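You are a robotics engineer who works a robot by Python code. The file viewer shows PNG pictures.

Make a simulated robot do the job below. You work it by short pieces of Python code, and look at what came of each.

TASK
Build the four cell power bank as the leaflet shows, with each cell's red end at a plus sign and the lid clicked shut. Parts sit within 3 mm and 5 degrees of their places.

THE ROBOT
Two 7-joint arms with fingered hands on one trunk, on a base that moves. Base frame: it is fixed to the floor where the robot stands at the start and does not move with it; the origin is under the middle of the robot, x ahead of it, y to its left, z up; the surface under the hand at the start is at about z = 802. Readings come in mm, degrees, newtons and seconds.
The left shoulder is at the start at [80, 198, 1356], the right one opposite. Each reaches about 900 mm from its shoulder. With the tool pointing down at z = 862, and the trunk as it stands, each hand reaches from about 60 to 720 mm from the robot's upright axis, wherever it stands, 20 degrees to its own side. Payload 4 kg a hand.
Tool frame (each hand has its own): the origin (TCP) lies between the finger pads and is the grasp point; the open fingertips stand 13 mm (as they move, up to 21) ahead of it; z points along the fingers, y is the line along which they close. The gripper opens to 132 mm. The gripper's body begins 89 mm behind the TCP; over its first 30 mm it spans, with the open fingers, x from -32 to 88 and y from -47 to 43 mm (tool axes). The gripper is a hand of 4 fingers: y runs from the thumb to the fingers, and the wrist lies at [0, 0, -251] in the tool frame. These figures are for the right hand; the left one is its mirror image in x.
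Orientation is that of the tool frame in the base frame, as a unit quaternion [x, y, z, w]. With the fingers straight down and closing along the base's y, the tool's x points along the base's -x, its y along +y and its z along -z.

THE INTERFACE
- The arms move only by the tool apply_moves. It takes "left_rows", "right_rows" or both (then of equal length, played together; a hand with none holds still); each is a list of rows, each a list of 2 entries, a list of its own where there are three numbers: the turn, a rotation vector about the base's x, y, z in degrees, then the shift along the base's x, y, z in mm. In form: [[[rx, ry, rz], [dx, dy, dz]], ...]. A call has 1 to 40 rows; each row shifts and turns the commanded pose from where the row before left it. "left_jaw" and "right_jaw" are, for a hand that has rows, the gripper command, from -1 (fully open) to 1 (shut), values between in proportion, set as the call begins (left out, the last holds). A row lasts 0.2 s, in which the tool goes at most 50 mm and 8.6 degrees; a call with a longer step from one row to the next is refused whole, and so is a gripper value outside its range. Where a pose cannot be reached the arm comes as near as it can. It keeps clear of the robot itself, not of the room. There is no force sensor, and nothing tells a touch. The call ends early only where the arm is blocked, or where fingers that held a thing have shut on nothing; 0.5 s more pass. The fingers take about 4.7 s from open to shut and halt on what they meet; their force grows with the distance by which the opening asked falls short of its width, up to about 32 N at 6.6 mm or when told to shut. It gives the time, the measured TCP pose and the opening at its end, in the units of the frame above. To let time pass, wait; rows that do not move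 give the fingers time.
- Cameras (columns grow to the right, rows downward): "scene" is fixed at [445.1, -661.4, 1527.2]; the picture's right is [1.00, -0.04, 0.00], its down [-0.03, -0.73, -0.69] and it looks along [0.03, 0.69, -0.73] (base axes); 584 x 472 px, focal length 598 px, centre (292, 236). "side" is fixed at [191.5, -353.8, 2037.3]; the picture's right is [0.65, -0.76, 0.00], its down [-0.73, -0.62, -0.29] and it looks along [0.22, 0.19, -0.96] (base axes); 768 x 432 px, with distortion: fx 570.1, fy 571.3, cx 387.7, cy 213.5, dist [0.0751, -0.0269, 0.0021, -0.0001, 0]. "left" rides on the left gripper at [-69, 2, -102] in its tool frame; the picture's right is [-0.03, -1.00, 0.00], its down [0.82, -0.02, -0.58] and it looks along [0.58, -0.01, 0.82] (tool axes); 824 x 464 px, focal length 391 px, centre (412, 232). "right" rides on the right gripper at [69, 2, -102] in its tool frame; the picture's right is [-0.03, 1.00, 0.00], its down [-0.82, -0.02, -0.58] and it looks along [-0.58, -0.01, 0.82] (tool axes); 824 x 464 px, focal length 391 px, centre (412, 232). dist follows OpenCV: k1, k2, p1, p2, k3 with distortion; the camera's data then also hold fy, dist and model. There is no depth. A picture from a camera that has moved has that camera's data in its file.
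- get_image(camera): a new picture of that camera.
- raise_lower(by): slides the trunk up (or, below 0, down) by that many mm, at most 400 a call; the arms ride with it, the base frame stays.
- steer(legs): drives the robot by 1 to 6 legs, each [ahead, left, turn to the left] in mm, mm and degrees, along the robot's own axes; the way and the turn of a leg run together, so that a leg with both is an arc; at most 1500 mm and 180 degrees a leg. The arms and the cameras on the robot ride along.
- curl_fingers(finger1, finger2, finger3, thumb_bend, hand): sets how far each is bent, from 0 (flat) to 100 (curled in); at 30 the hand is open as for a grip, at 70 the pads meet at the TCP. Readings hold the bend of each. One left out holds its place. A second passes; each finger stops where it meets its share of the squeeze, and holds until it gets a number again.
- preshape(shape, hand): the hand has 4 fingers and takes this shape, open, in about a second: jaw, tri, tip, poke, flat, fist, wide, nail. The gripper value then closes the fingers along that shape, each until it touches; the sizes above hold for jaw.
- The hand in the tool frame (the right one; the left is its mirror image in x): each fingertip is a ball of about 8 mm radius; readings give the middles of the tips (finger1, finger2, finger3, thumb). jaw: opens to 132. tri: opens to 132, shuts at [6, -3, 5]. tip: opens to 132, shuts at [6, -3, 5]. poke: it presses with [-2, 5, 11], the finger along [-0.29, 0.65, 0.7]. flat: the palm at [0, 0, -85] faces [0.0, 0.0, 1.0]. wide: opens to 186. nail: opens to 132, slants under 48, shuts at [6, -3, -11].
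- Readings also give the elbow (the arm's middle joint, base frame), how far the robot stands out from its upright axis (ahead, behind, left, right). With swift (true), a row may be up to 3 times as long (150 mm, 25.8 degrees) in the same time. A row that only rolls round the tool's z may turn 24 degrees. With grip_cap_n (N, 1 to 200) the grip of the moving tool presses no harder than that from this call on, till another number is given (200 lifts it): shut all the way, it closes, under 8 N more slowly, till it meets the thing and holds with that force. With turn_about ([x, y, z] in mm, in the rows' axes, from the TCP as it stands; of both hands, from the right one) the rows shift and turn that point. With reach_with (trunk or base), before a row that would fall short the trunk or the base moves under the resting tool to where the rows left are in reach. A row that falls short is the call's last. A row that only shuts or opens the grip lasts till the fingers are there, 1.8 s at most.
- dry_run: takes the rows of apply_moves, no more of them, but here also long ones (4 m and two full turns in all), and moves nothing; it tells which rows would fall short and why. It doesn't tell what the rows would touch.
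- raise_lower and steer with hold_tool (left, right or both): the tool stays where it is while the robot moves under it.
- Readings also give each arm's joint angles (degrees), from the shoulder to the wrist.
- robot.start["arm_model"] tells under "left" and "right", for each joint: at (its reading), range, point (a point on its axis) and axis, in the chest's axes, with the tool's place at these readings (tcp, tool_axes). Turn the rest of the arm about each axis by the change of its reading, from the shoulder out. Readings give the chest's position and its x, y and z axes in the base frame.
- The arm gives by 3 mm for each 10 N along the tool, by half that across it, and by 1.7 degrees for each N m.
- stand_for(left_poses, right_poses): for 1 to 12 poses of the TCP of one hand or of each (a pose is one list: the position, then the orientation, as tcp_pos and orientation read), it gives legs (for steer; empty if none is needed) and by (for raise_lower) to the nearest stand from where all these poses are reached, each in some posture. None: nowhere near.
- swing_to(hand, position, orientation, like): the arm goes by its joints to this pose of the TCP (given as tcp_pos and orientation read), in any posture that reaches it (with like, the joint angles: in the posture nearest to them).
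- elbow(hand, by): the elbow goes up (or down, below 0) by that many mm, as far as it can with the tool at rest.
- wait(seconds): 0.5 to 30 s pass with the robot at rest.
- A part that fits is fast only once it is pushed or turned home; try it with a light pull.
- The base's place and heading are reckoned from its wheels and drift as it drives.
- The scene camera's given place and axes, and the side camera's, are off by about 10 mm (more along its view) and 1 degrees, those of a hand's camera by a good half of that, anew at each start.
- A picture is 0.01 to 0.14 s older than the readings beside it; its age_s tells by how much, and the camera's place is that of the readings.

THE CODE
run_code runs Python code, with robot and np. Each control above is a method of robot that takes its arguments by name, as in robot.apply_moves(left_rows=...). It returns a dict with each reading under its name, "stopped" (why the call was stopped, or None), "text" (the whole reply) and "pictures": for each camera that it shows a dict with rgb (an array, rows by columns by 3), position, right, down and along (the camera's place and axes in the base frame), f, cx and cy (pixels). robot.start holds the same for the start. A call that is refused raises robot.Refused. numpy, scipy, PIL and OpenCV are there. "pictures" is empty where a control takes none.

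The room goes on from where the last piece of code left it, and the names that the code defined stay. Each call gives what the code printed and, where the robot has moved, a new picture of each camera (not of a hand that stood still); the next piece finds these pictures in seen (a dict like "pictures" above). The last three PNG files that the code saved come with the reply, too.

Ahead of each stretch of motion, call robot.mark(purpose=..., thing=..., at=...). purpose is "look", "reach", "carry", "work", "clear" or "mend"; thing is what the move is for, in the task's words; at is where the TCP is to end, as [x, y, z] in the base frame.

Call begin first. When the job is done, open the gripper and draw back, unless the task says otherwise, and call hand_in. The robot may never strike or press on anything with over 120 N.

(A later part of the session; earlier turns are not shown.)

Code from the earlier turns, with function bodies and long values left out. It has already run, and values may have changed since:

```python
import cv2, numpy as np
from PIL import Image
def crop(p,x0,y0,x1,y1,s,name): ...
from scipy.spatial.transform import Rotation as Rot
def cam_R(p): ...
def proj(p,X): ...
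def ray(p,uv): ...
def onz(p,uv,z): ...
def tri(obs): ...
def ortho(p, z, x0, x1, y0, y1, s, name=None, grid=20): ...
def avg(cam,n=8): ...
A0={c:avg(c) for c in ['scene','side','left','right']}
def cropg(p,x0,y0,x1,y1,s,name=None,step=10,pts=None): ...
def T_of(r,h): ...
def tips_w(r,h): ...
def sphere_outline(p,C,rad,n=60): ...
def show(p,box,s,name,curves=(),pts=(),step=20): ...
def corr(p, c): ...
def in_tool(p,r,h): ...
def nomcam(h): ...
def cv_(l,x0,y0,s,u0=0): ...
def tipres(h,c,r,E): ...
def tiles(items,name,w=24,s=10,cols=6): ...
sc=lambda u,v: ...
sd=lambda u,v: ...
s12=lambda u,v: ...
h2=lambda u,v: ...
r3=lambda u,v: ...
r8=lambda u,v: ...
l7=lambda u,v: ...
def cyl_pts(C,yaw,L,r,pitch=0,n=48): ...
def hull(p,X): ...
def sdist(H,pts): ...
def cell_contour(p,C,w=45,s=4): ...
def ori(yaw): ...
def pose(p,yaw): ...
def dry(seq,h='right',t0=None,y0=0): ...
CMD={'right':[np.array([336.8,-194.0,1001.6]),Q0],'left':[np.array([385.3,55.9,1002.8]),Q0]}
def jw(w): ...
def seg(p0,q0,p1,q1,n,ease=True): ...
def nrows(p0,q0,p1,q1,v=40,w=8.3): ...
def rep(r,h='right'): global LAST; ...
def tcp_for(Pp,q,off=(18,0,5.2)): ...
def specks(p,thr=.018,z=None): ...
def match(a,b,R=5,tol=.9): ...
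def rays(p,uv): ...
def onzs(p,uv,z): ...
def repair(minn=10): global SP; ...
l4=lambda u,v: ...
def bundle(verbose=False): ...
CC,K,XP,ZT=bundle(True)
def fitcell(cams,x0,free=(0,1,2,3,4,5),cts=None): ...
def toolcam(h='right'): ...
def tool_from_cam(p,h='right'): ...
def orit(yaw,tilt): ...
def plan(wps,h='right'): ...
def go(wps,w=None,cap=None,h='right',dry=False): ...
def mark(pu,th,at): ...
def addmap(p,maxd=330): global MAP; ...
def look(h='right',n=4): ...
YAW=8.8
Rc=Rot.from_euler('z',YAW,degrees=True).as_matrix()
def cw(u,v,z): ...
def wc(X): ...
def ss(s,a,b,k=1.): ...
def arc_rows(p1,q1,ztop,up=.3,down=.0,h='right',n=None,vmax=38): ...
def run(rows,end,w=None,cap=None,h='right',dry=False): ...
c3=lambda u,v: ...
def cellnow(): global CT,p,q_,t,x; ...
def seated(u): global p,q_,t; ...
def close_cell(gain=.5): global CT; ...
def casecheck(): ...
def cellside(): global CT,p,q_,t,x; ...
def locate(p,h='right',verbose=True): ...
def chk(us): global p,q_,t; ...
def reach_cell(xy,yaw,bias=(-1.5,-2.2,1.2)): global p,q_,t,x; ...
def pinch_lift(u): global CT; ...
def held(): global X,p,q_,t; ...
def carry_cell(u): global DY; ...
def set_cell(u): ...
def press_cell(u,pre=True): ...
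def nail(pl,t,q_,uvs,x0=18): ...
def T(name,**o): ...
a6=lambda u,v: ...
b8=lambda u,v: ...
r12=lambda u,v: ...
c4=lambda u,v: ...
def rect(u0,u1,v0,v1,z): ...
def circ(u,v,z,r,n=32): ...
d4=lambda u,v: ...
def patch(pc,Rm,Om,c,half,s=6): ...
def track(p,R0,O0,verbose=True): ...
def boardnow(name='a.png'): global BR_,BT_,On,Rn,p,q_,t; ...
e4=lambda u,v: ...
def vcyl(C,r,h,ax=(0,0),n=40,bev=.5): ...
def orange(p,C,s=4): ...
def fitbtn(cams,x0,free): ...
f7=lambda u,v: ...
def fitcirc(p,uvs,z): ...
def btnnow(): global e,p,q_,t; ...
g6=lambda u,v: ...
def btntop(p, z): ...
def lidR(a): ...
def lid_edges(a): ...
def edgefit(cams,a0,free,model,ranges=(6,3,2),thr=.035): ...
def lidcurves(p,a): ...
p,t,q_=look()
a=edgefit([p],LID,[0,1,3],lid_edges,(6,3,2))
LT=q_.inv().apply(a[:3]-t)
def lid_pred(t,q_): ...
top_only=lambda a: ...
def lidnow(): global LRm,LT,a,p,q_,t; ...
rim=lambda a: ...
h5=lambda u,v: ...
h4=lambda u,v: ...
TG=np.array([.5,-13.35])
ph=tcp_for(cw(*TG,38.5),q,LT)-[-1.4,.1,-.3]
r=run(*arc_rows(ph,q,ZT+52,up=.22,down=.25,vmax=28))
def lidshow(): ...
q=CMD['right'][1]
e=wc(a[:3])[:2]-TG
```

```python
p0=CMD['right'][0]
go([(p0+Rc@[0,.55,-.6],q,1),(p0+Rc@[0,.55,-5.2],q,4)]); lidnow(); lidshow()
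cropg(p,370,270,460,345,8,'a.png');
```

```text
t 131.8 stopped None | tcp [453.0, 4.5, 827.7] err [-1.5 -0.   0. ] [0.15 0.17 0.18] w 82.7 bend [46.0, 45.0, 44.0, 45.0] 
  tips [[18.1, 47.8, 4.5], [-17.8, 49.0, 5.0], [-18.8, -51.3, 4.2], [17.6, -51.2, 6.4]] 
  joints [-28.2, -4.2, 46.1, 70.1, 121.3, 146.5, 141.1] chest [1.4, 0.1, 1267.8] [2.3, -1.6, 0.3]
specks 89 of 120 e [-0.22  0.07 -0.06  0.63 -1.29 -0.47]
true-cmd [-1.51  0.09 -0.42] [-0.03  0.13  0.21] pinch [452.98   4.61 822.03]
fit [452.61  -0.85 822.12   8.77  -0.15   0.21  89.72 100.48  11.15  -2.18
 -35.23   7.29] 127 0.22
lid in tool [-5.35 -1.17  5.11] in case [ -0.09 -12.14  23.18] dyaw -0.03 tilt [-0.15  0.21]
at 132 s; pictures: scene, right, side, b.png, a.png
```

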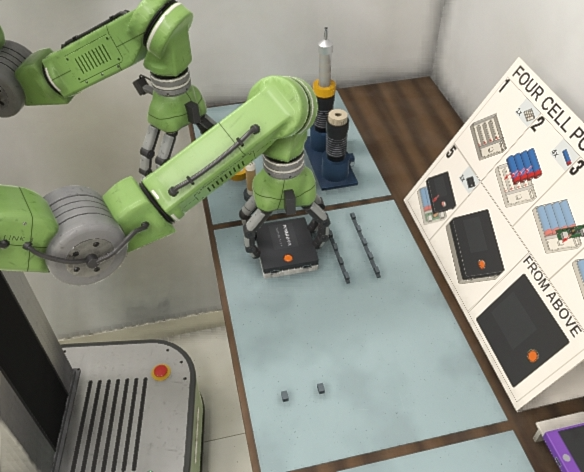

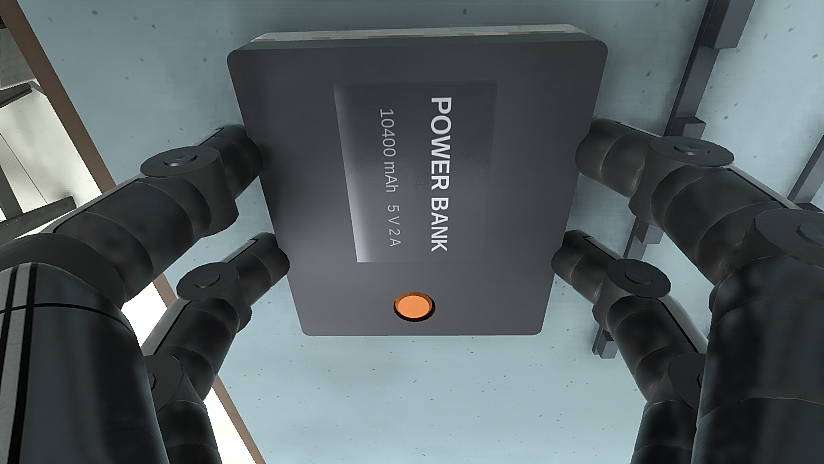

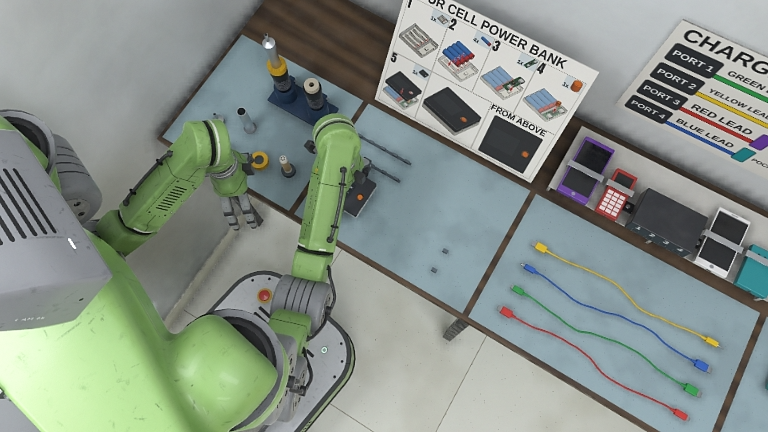

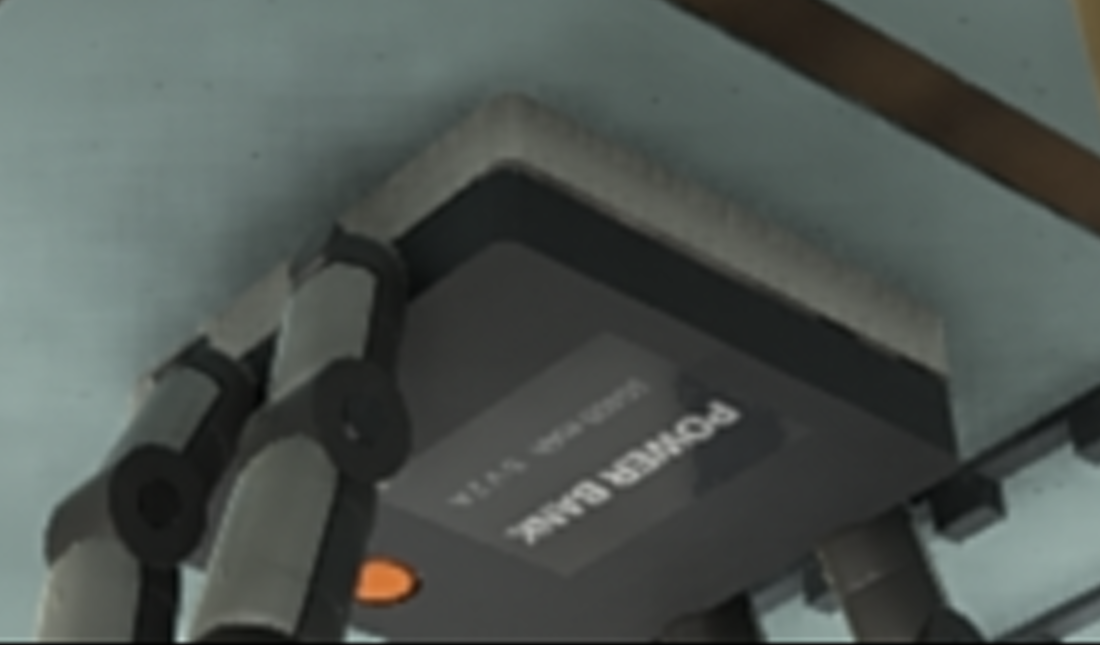

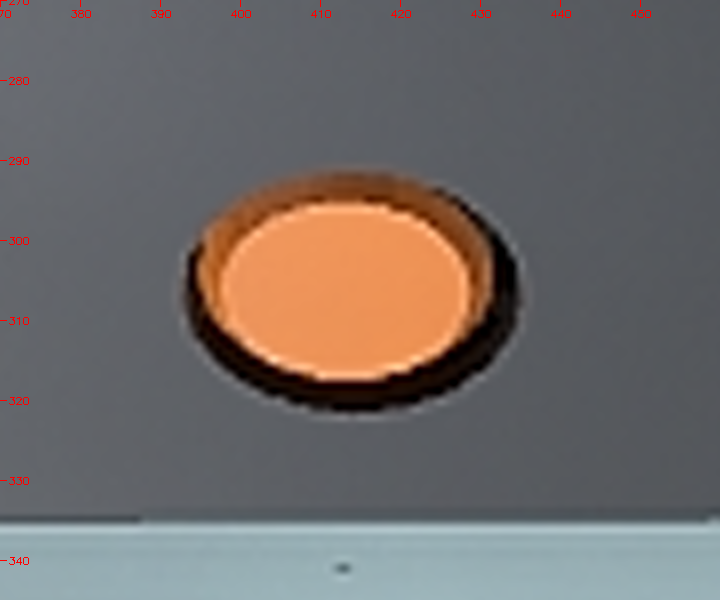

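```python
K['r24']=p; a24=a.copy()
p0=CMD['right'][0]
mark('work','lid',p0+[0,0,-9])
go([(p0,q,1),(p0+[0,0,-9],q,7)],w=0,cap=28)
p,t,q_=look(); a=edgefit([p],a24-np.r_[0,0,1,np.zeros(9)],range(6),top_only,(6,3,1.5),thr=.02)
LT=q_.inv().apply(a[:3]-t); LRm=q_.inv().as_matrix()@lidR(a); print('lid in tool',LT.round(2),'case',wc(a[:3]).round(2))
lidshow(); cropg(p,370,270,460,345,8,'a.png');
```

```text
t 133.4 stopped None | tcp [453.7, 6.1, 826.8] err [-0.8  1.6  8.1] [ 0.09 -0.08  0.18] w 80.0 bend [46.0, 46.0, 45.0, 46.0] 
  tips [[18.1, 47.8, 4.5], [-17.8, 47.7, 5.3], [-17.6, -49.0, 4.9], [17.6, -49.8, 5.3]] 
  joints [-28.2, -3.6, 45.0, 70.4, 122.0, 145.5, 141.8] chest [-0.4, 0.2, 1267.6] [2.3, -1.6, 0.3]
specks 89 of 114 e [-0.18  0.09 -0.04  0.4  -1.39  0.73]
true-cmd [-0.79  0.27  6.83] [ 0.03 -0.2   0.21] pinch [453.74   4.79 820.28]
fit [453.76  -0.58 821.66   8.68  -0.25   0.08  89.72 100.48  11.15  -2.18
 -35.23   7.29] 122 0.22
lid in tool [-5.32 -0.76  3.81] case [  1.09 -12.06  22.71]
at 133 s; pictures: scene, side, b.png, a.png
```

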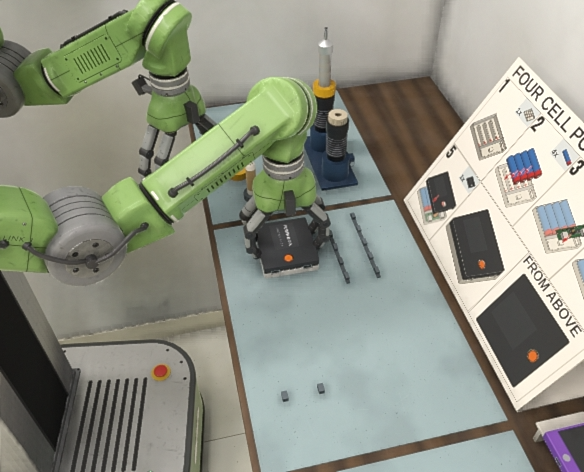

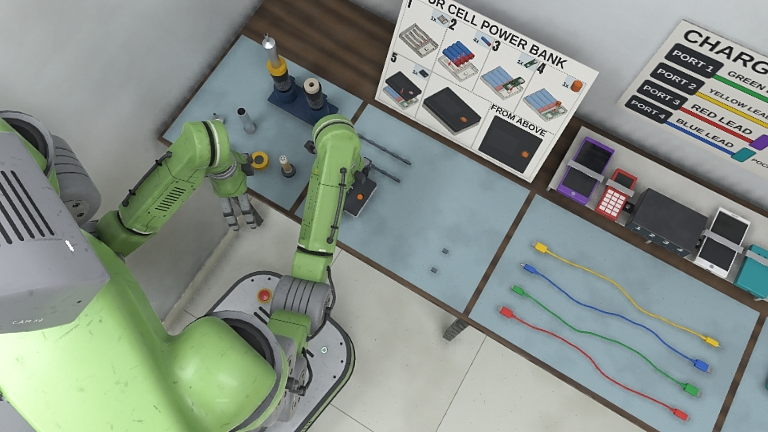

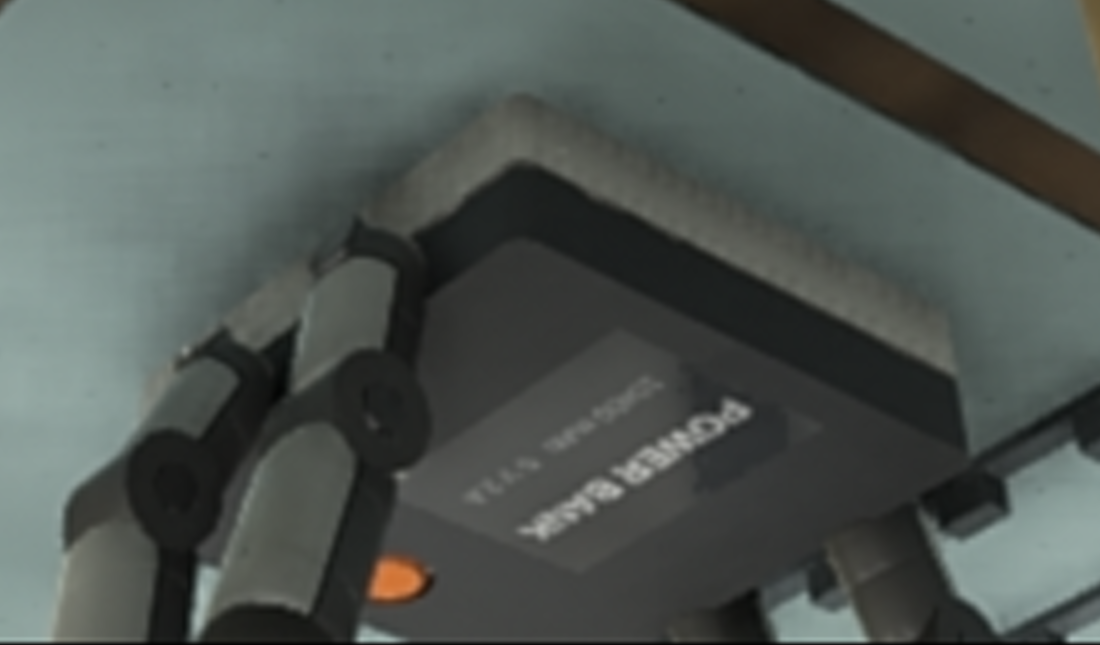

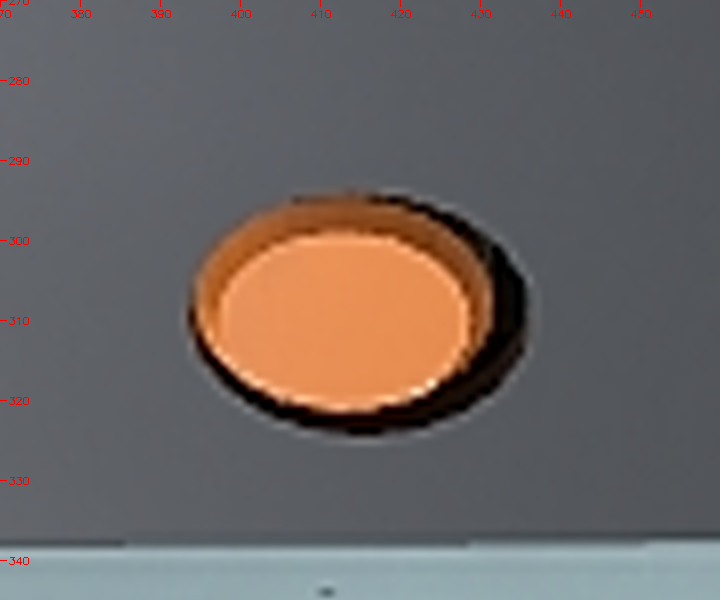

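```python
go([(CMD['right'][0]+Rc@[-.4,0,-5],q,4)])
p,t,q_=look(); a=edgefit([p],a,range(6),top_only,(6,3,1.5),thr=.02)
LT=q_.inv().apply(a[:3]-t); LRm=q_.inv().as_matrix()@lidR(a); print('lid in tool',LT.round(2),'case',wc(a[:3]).round(2))
lidshow(); cropg(p,370,270,460,345,8,'a.png');
```

```text
t 134.3 stopped None | tcp [454.3, 4.8, 825.7] err [ 0.2  0.3 12. ] [ 0.17 -0.15  0.18] w 80.2 bend [46.0, 46.0, 45.0, 46.0] 
  tips [[18.1, 47.8, 4.5], [-17.8, 47.7, 5.3], [-17.6, -49.0, 4.9], [17.6, -49.8, 5.3]] 
  joints [-28.2, -3.3, 44.3, 70.5, 122.5, 145.0, 142.3] chest [-1.8, 0.2, 1267.9] [2.3, -1.6, 0.3]
specks 93 of 134 e [-0.14  0.14 -0.15  0.41 -1.99 -0.08]
true-cmd [-0.43  0.66 10.2 ] [ 0.08 -0.29  0.2 ] pinch [453.7    5.13 818.65]
fit [453.44  -0.39 820.52   8.75  -0.27   0.03  89.72 100.48  11.15  -2.18
 -35.23   7.29] 125 0.22
lid in tool [-5.42 -1.05  3.32] case [  0.8  -11.81  21.58]
at 134 s; pictures: scene, side, b.png, a.png
```

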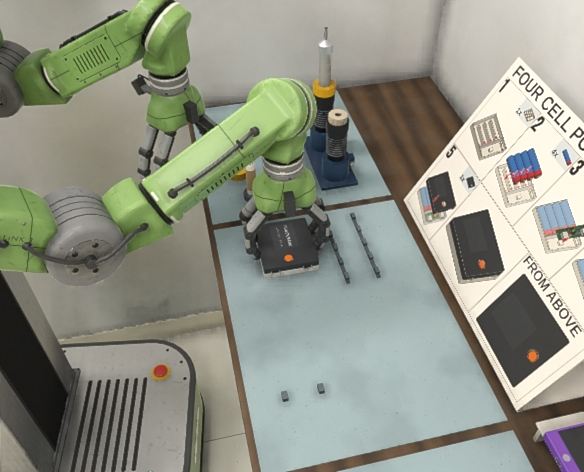

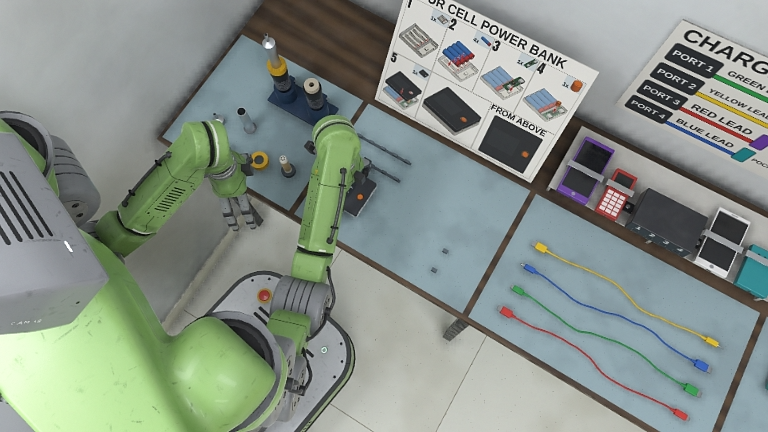

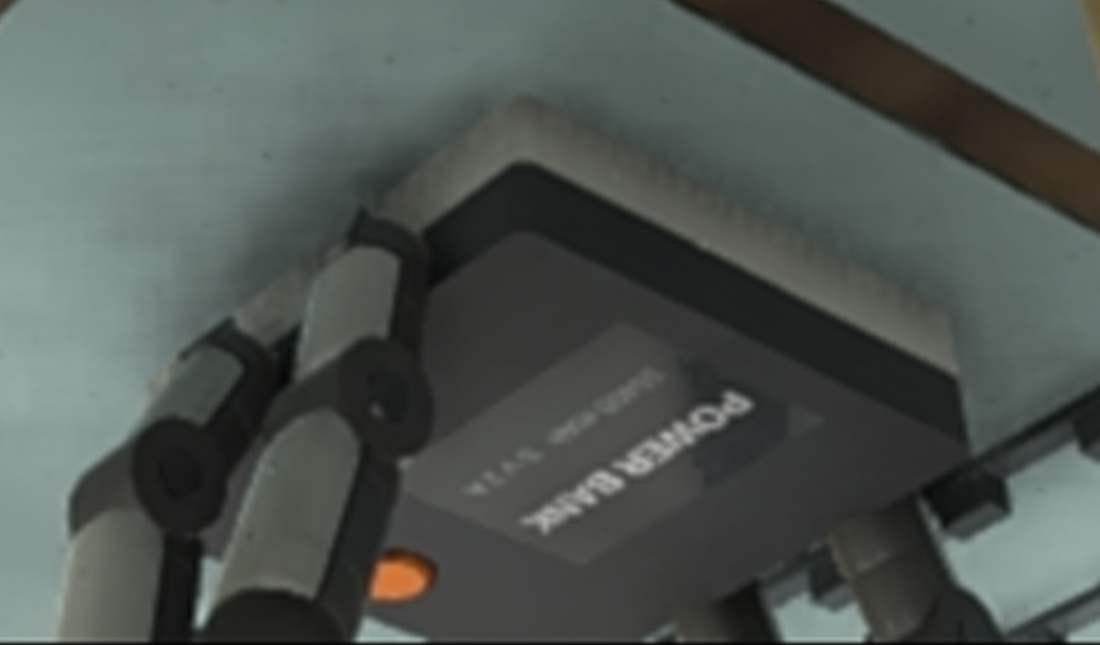

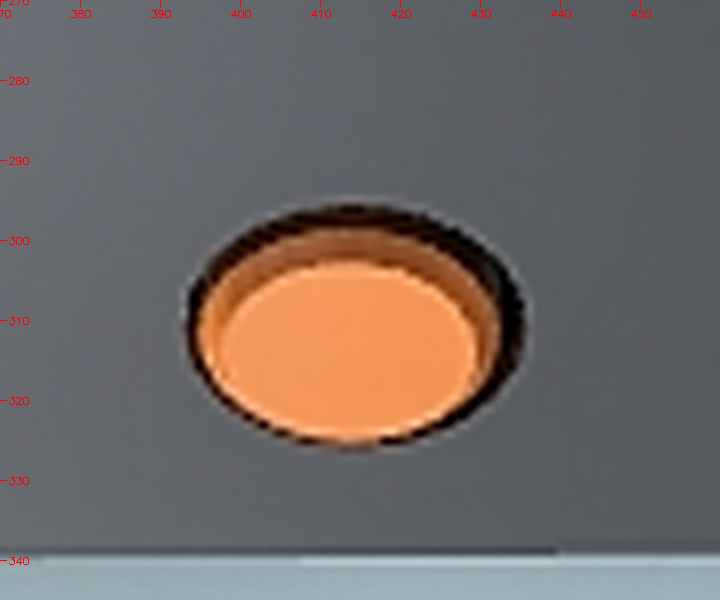

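```python
K['r25']=p; a25=a.copy(); K['l25']=locate(avg('left'),'left')
mark('work','lid',CMD['right'][0]+[0,0,16])
go([(CMD['right'][0]+[0,0,16],q,6)])
p,t,q_=look(); a=edgefit([p],lid_pred(t,q_)-np.r_[0,0,1.3,np.zeros(9)],range(6),top_only,(6,3,1.5),thr=.02)
LT=q_.inv().apply(a[:3]-t); LRm=q_.inv().as_matrix()@lidR(a); print('lid in tool',LT.round(2),'case',wc(a[:3]).round(2))
lidshow(); cropg(p,370,270,460,345,8,'a.png');
```

```text
specks 54 of 62 e [ 0.01 -0.1   0.08  0.2  -0.92 -0.36]
t 136.0 stopped None | tcp [453.1, 3.7, 827.6] err [-1.  -0.8 -2.1] [0.06 0.25 0.01] w 80.2 bend [46.0, 46.0, 45.0, 46.0] 
  tips [[18.1, 47.8, 4.5], [-17.8, 47.7, 5.3], [-17.6, -49.0, 4.9], [17.6, -49.8, 5.3]] 
  joints [-28.4, -4.2, 46.0, 70.3, 120.9, 147.0, 140.9] chest [1.6, 0.9, 1267.3] [2.3, -1.6, 0.3]
specks 82 of 110 e [-0.18  0.13 -0.06 -0.58 -1.78  1.51]
true-cmd [-1.83  0.   -2.6 ] [-0.12  0.1   0.18] pinch [452.27   4.45 821.86]
fit [452.16  -0.95 822.39   8.69  -0.28   0.23  89.72 100.48  11.15  -2.18
 -35.23   7.29] 120 0.18
lid in tool [-5.33 -0.9   4.68] case [ -0.55 -12.17  23.44]
at 136 s; pictures: scene, right, side, b.png, a.png
```

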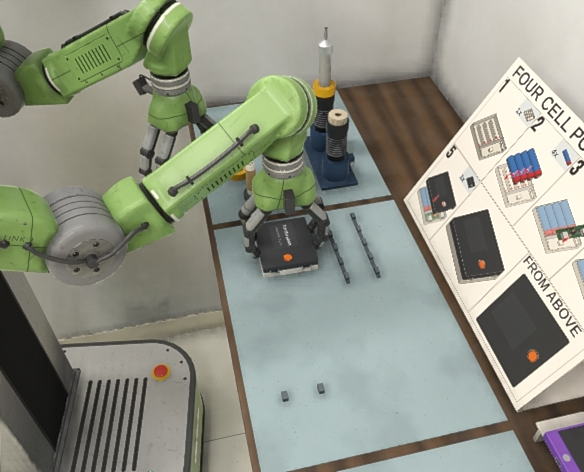

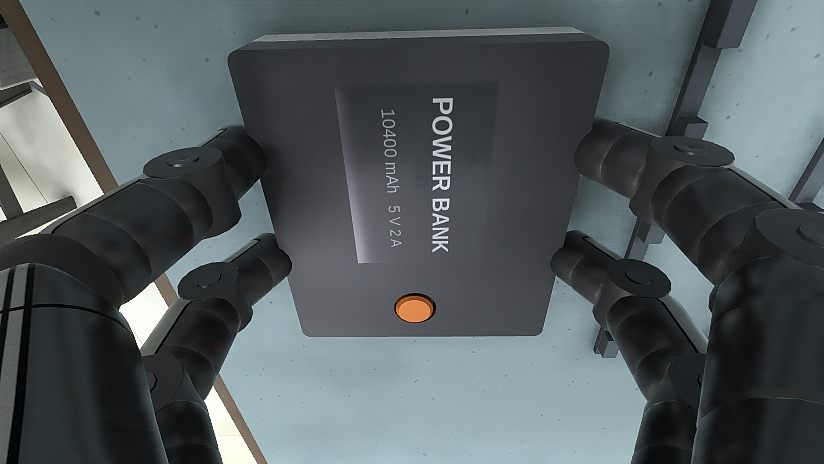

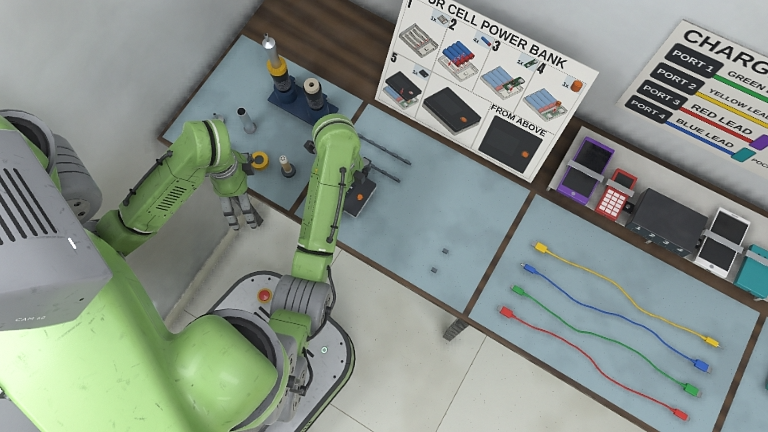

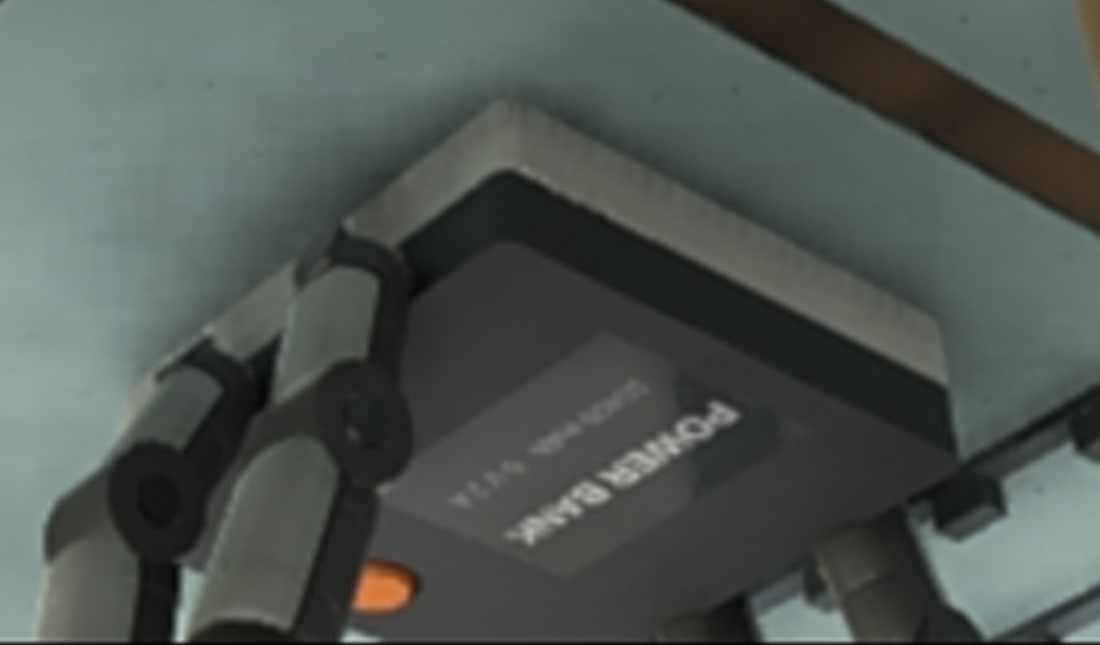

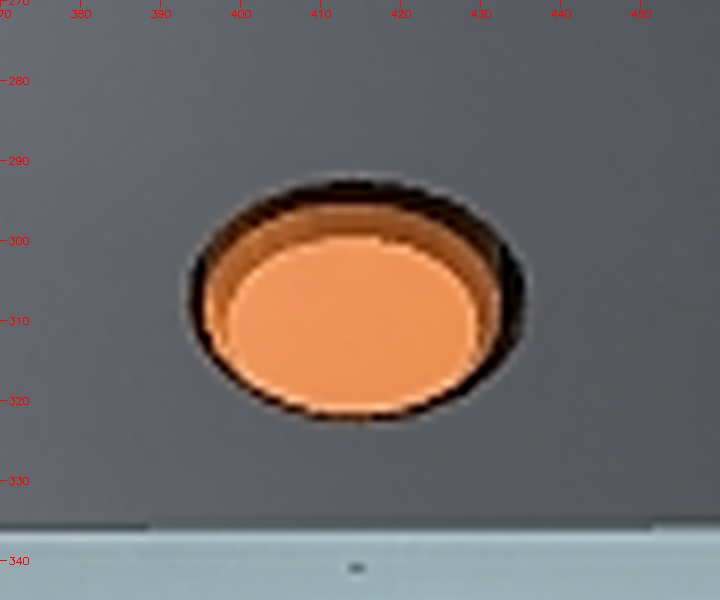

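```python
p0=CMD['right'][0]
mark('carry','power bank',p0+[0,0,-3.8])
go([(p0+[0,0,-3.8],q,3)])
pe=p0+[-30,-130,110]
mark('clear','power bank',pe)
go([(*CMD['right'],1)],w=104)
p0=CMD['right'][0]
r=go([(p0+[0,0,45],q,3),(pe+[20,0,-25],Rot.from_euler('z',25,degrees=True)*q,6)],w=132)
pl=locate(avg('left'),'left')
af=edgefit([pl],a25,range(6),top_only,(4,2,1.5),thr=.02); print(wc(af[:3]))
cropg(pl,300,335,520,464,5,'b.png',0)
s_=avg('scene'); cropg(s_,235,205,345,295,9,'a.png',0)
d_=avg('side'); Image.fromarray(np.hstack([cropg(A0['side'],220,20,560,330,2.3,None,0),cropg(d_,220,20,560,330,2.3,None,0)])).save('c.png')
```

```text
t 137.0 stopped None | tcp [453.4, 4.8, 826.0] err [-0.7  0.3  0.1] [0.15 0.17 0.18] w 80.2 bend [46.0, 46.0, 45.0, 46.0] 
  tips [[18.1, 47.8, 4.5], [-17.8, 47.7, 5.3], [-17.6, -49.0, 4.9], [17.6, -49.8, 5.3]] 
  joints [-28.3, -4.0, 45.3, 70.6, 121.4, 146.3, 141.3] chest [1.2, 0.9, 1267.5] [2.3, -1.6, 0.3]
t 138.6 stopped None | tcp [452.1, 3.6, 826.7] err [-2.  -0.9  0.8] [0.23 0.26 0.01] w 103.9 bend [38.0, 39.0, 39.0, 39.0] 
  tips [[18.3, 60.1, 4.7], [-18.0, 59.5, 4.4], [-18.1, -60.5, 4.6], [18.0, -59.6, 5.4]] 
  joints [-28.3, -4.1, 45.4, 70.6, 121.4, 146.4, 141.2] chest [1.4, 0.9, 1267.4] [2.3, -1.6, 0.3]
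t 141.0 stopped None | tcp [444.2, -127.7, 914.6] err [ 0.1 -2.2 -0.1] [ 0.26  0.25 -0.15] w 131.3 bend [30.0, 30.0, 30.0, 30.0] 
  tips [[18.2, 73.6, 5.2], [-18.2, 74.4, 5.0], [-18.2, -74.2, 5.2], [18.0, -73.9, 4.8]] 
  joints [-10.8, -29.7, 88.4, 56.6, 114.3, 154.8, 92.0] chest [1.1, 1.5, 1271.5] [2.3, -1.6, 0.3]
specks 60 of 68 e [ 0.05 -0.01  0.11 -0.43 -1.23 -0.05]
fit [451.96   0.87 822.29   9.14   0.31  -0.58  89.72 100.48  11.15  -2.18
 -35.23   7.29] 104 0.01
[ -0.46681568 -10.34319619  23.34733666]
at 141 s; pictures: scene, right, side, b.png, a.png, c.png
```

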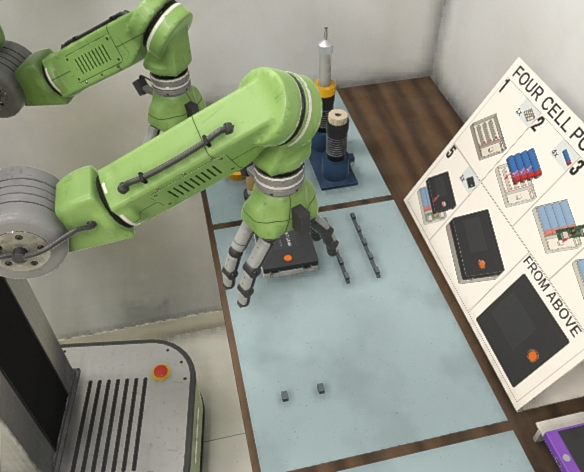

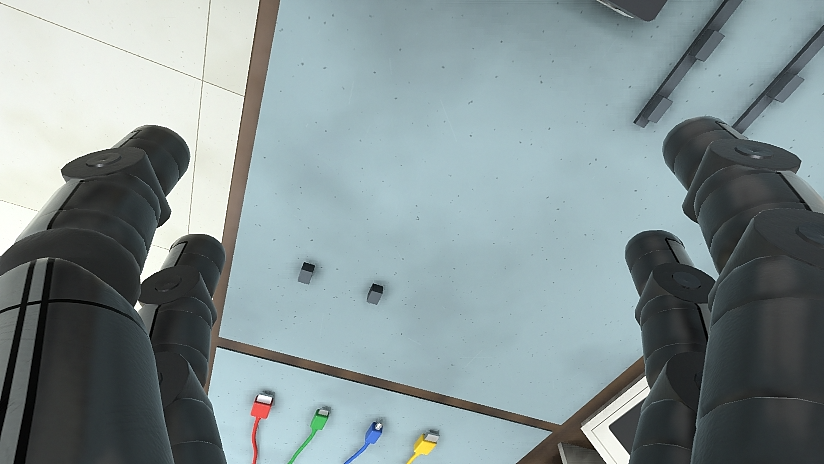

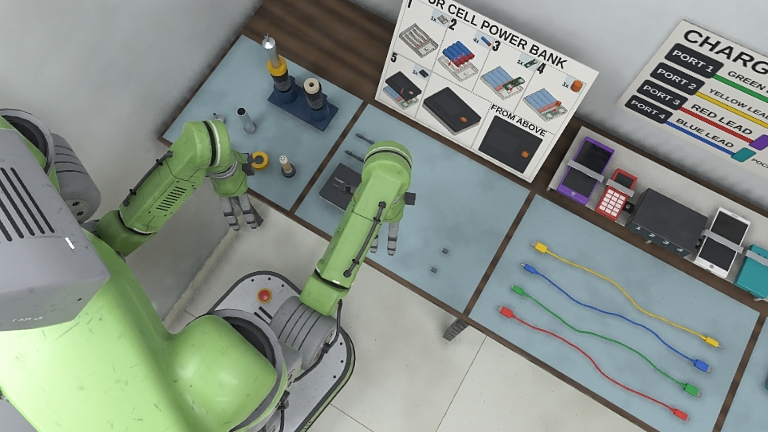

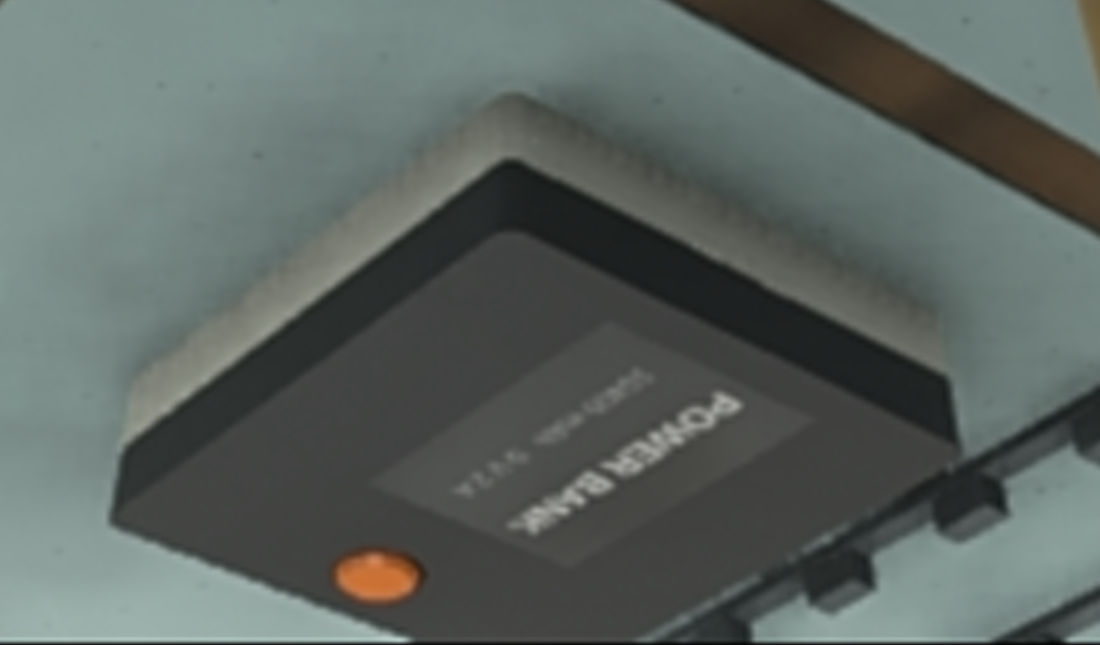

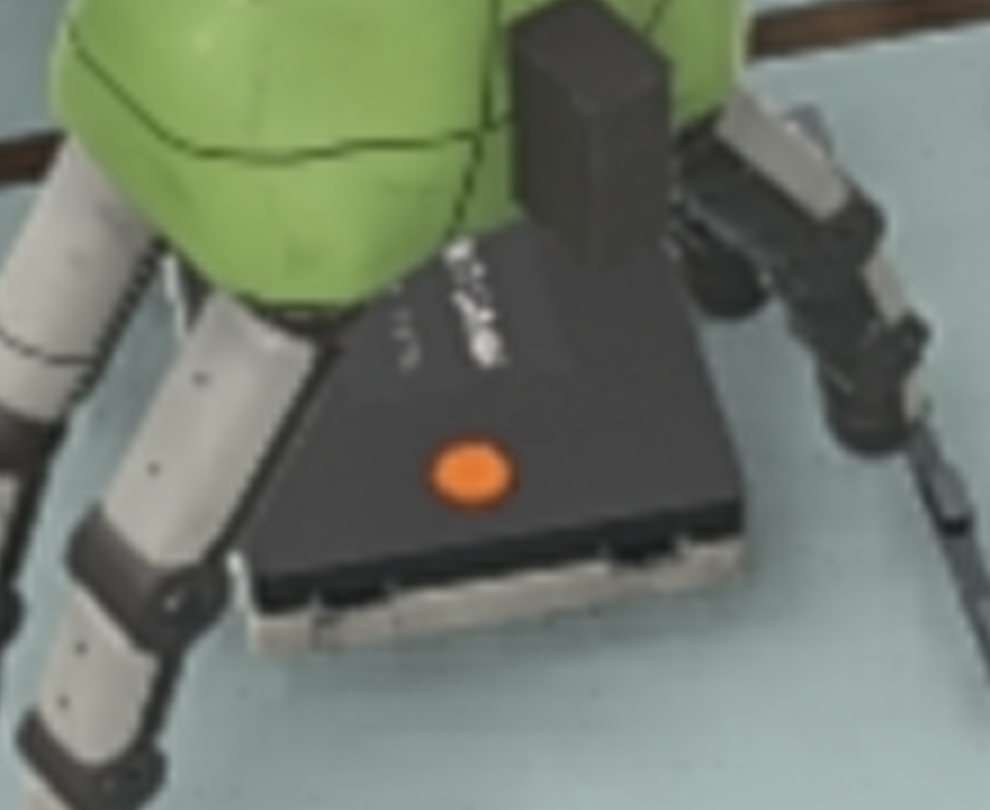

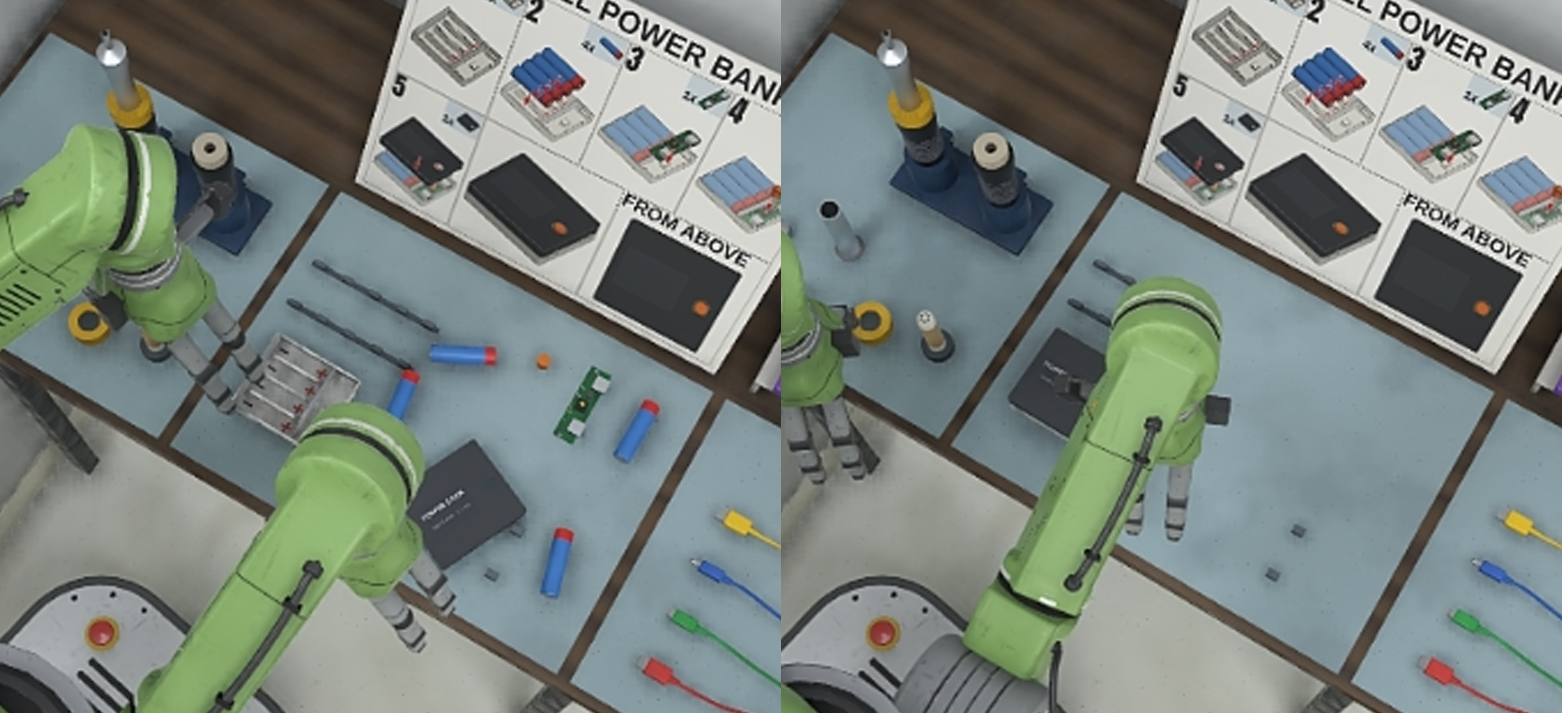

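Request:
hand_in()

```text
Handed in.
```

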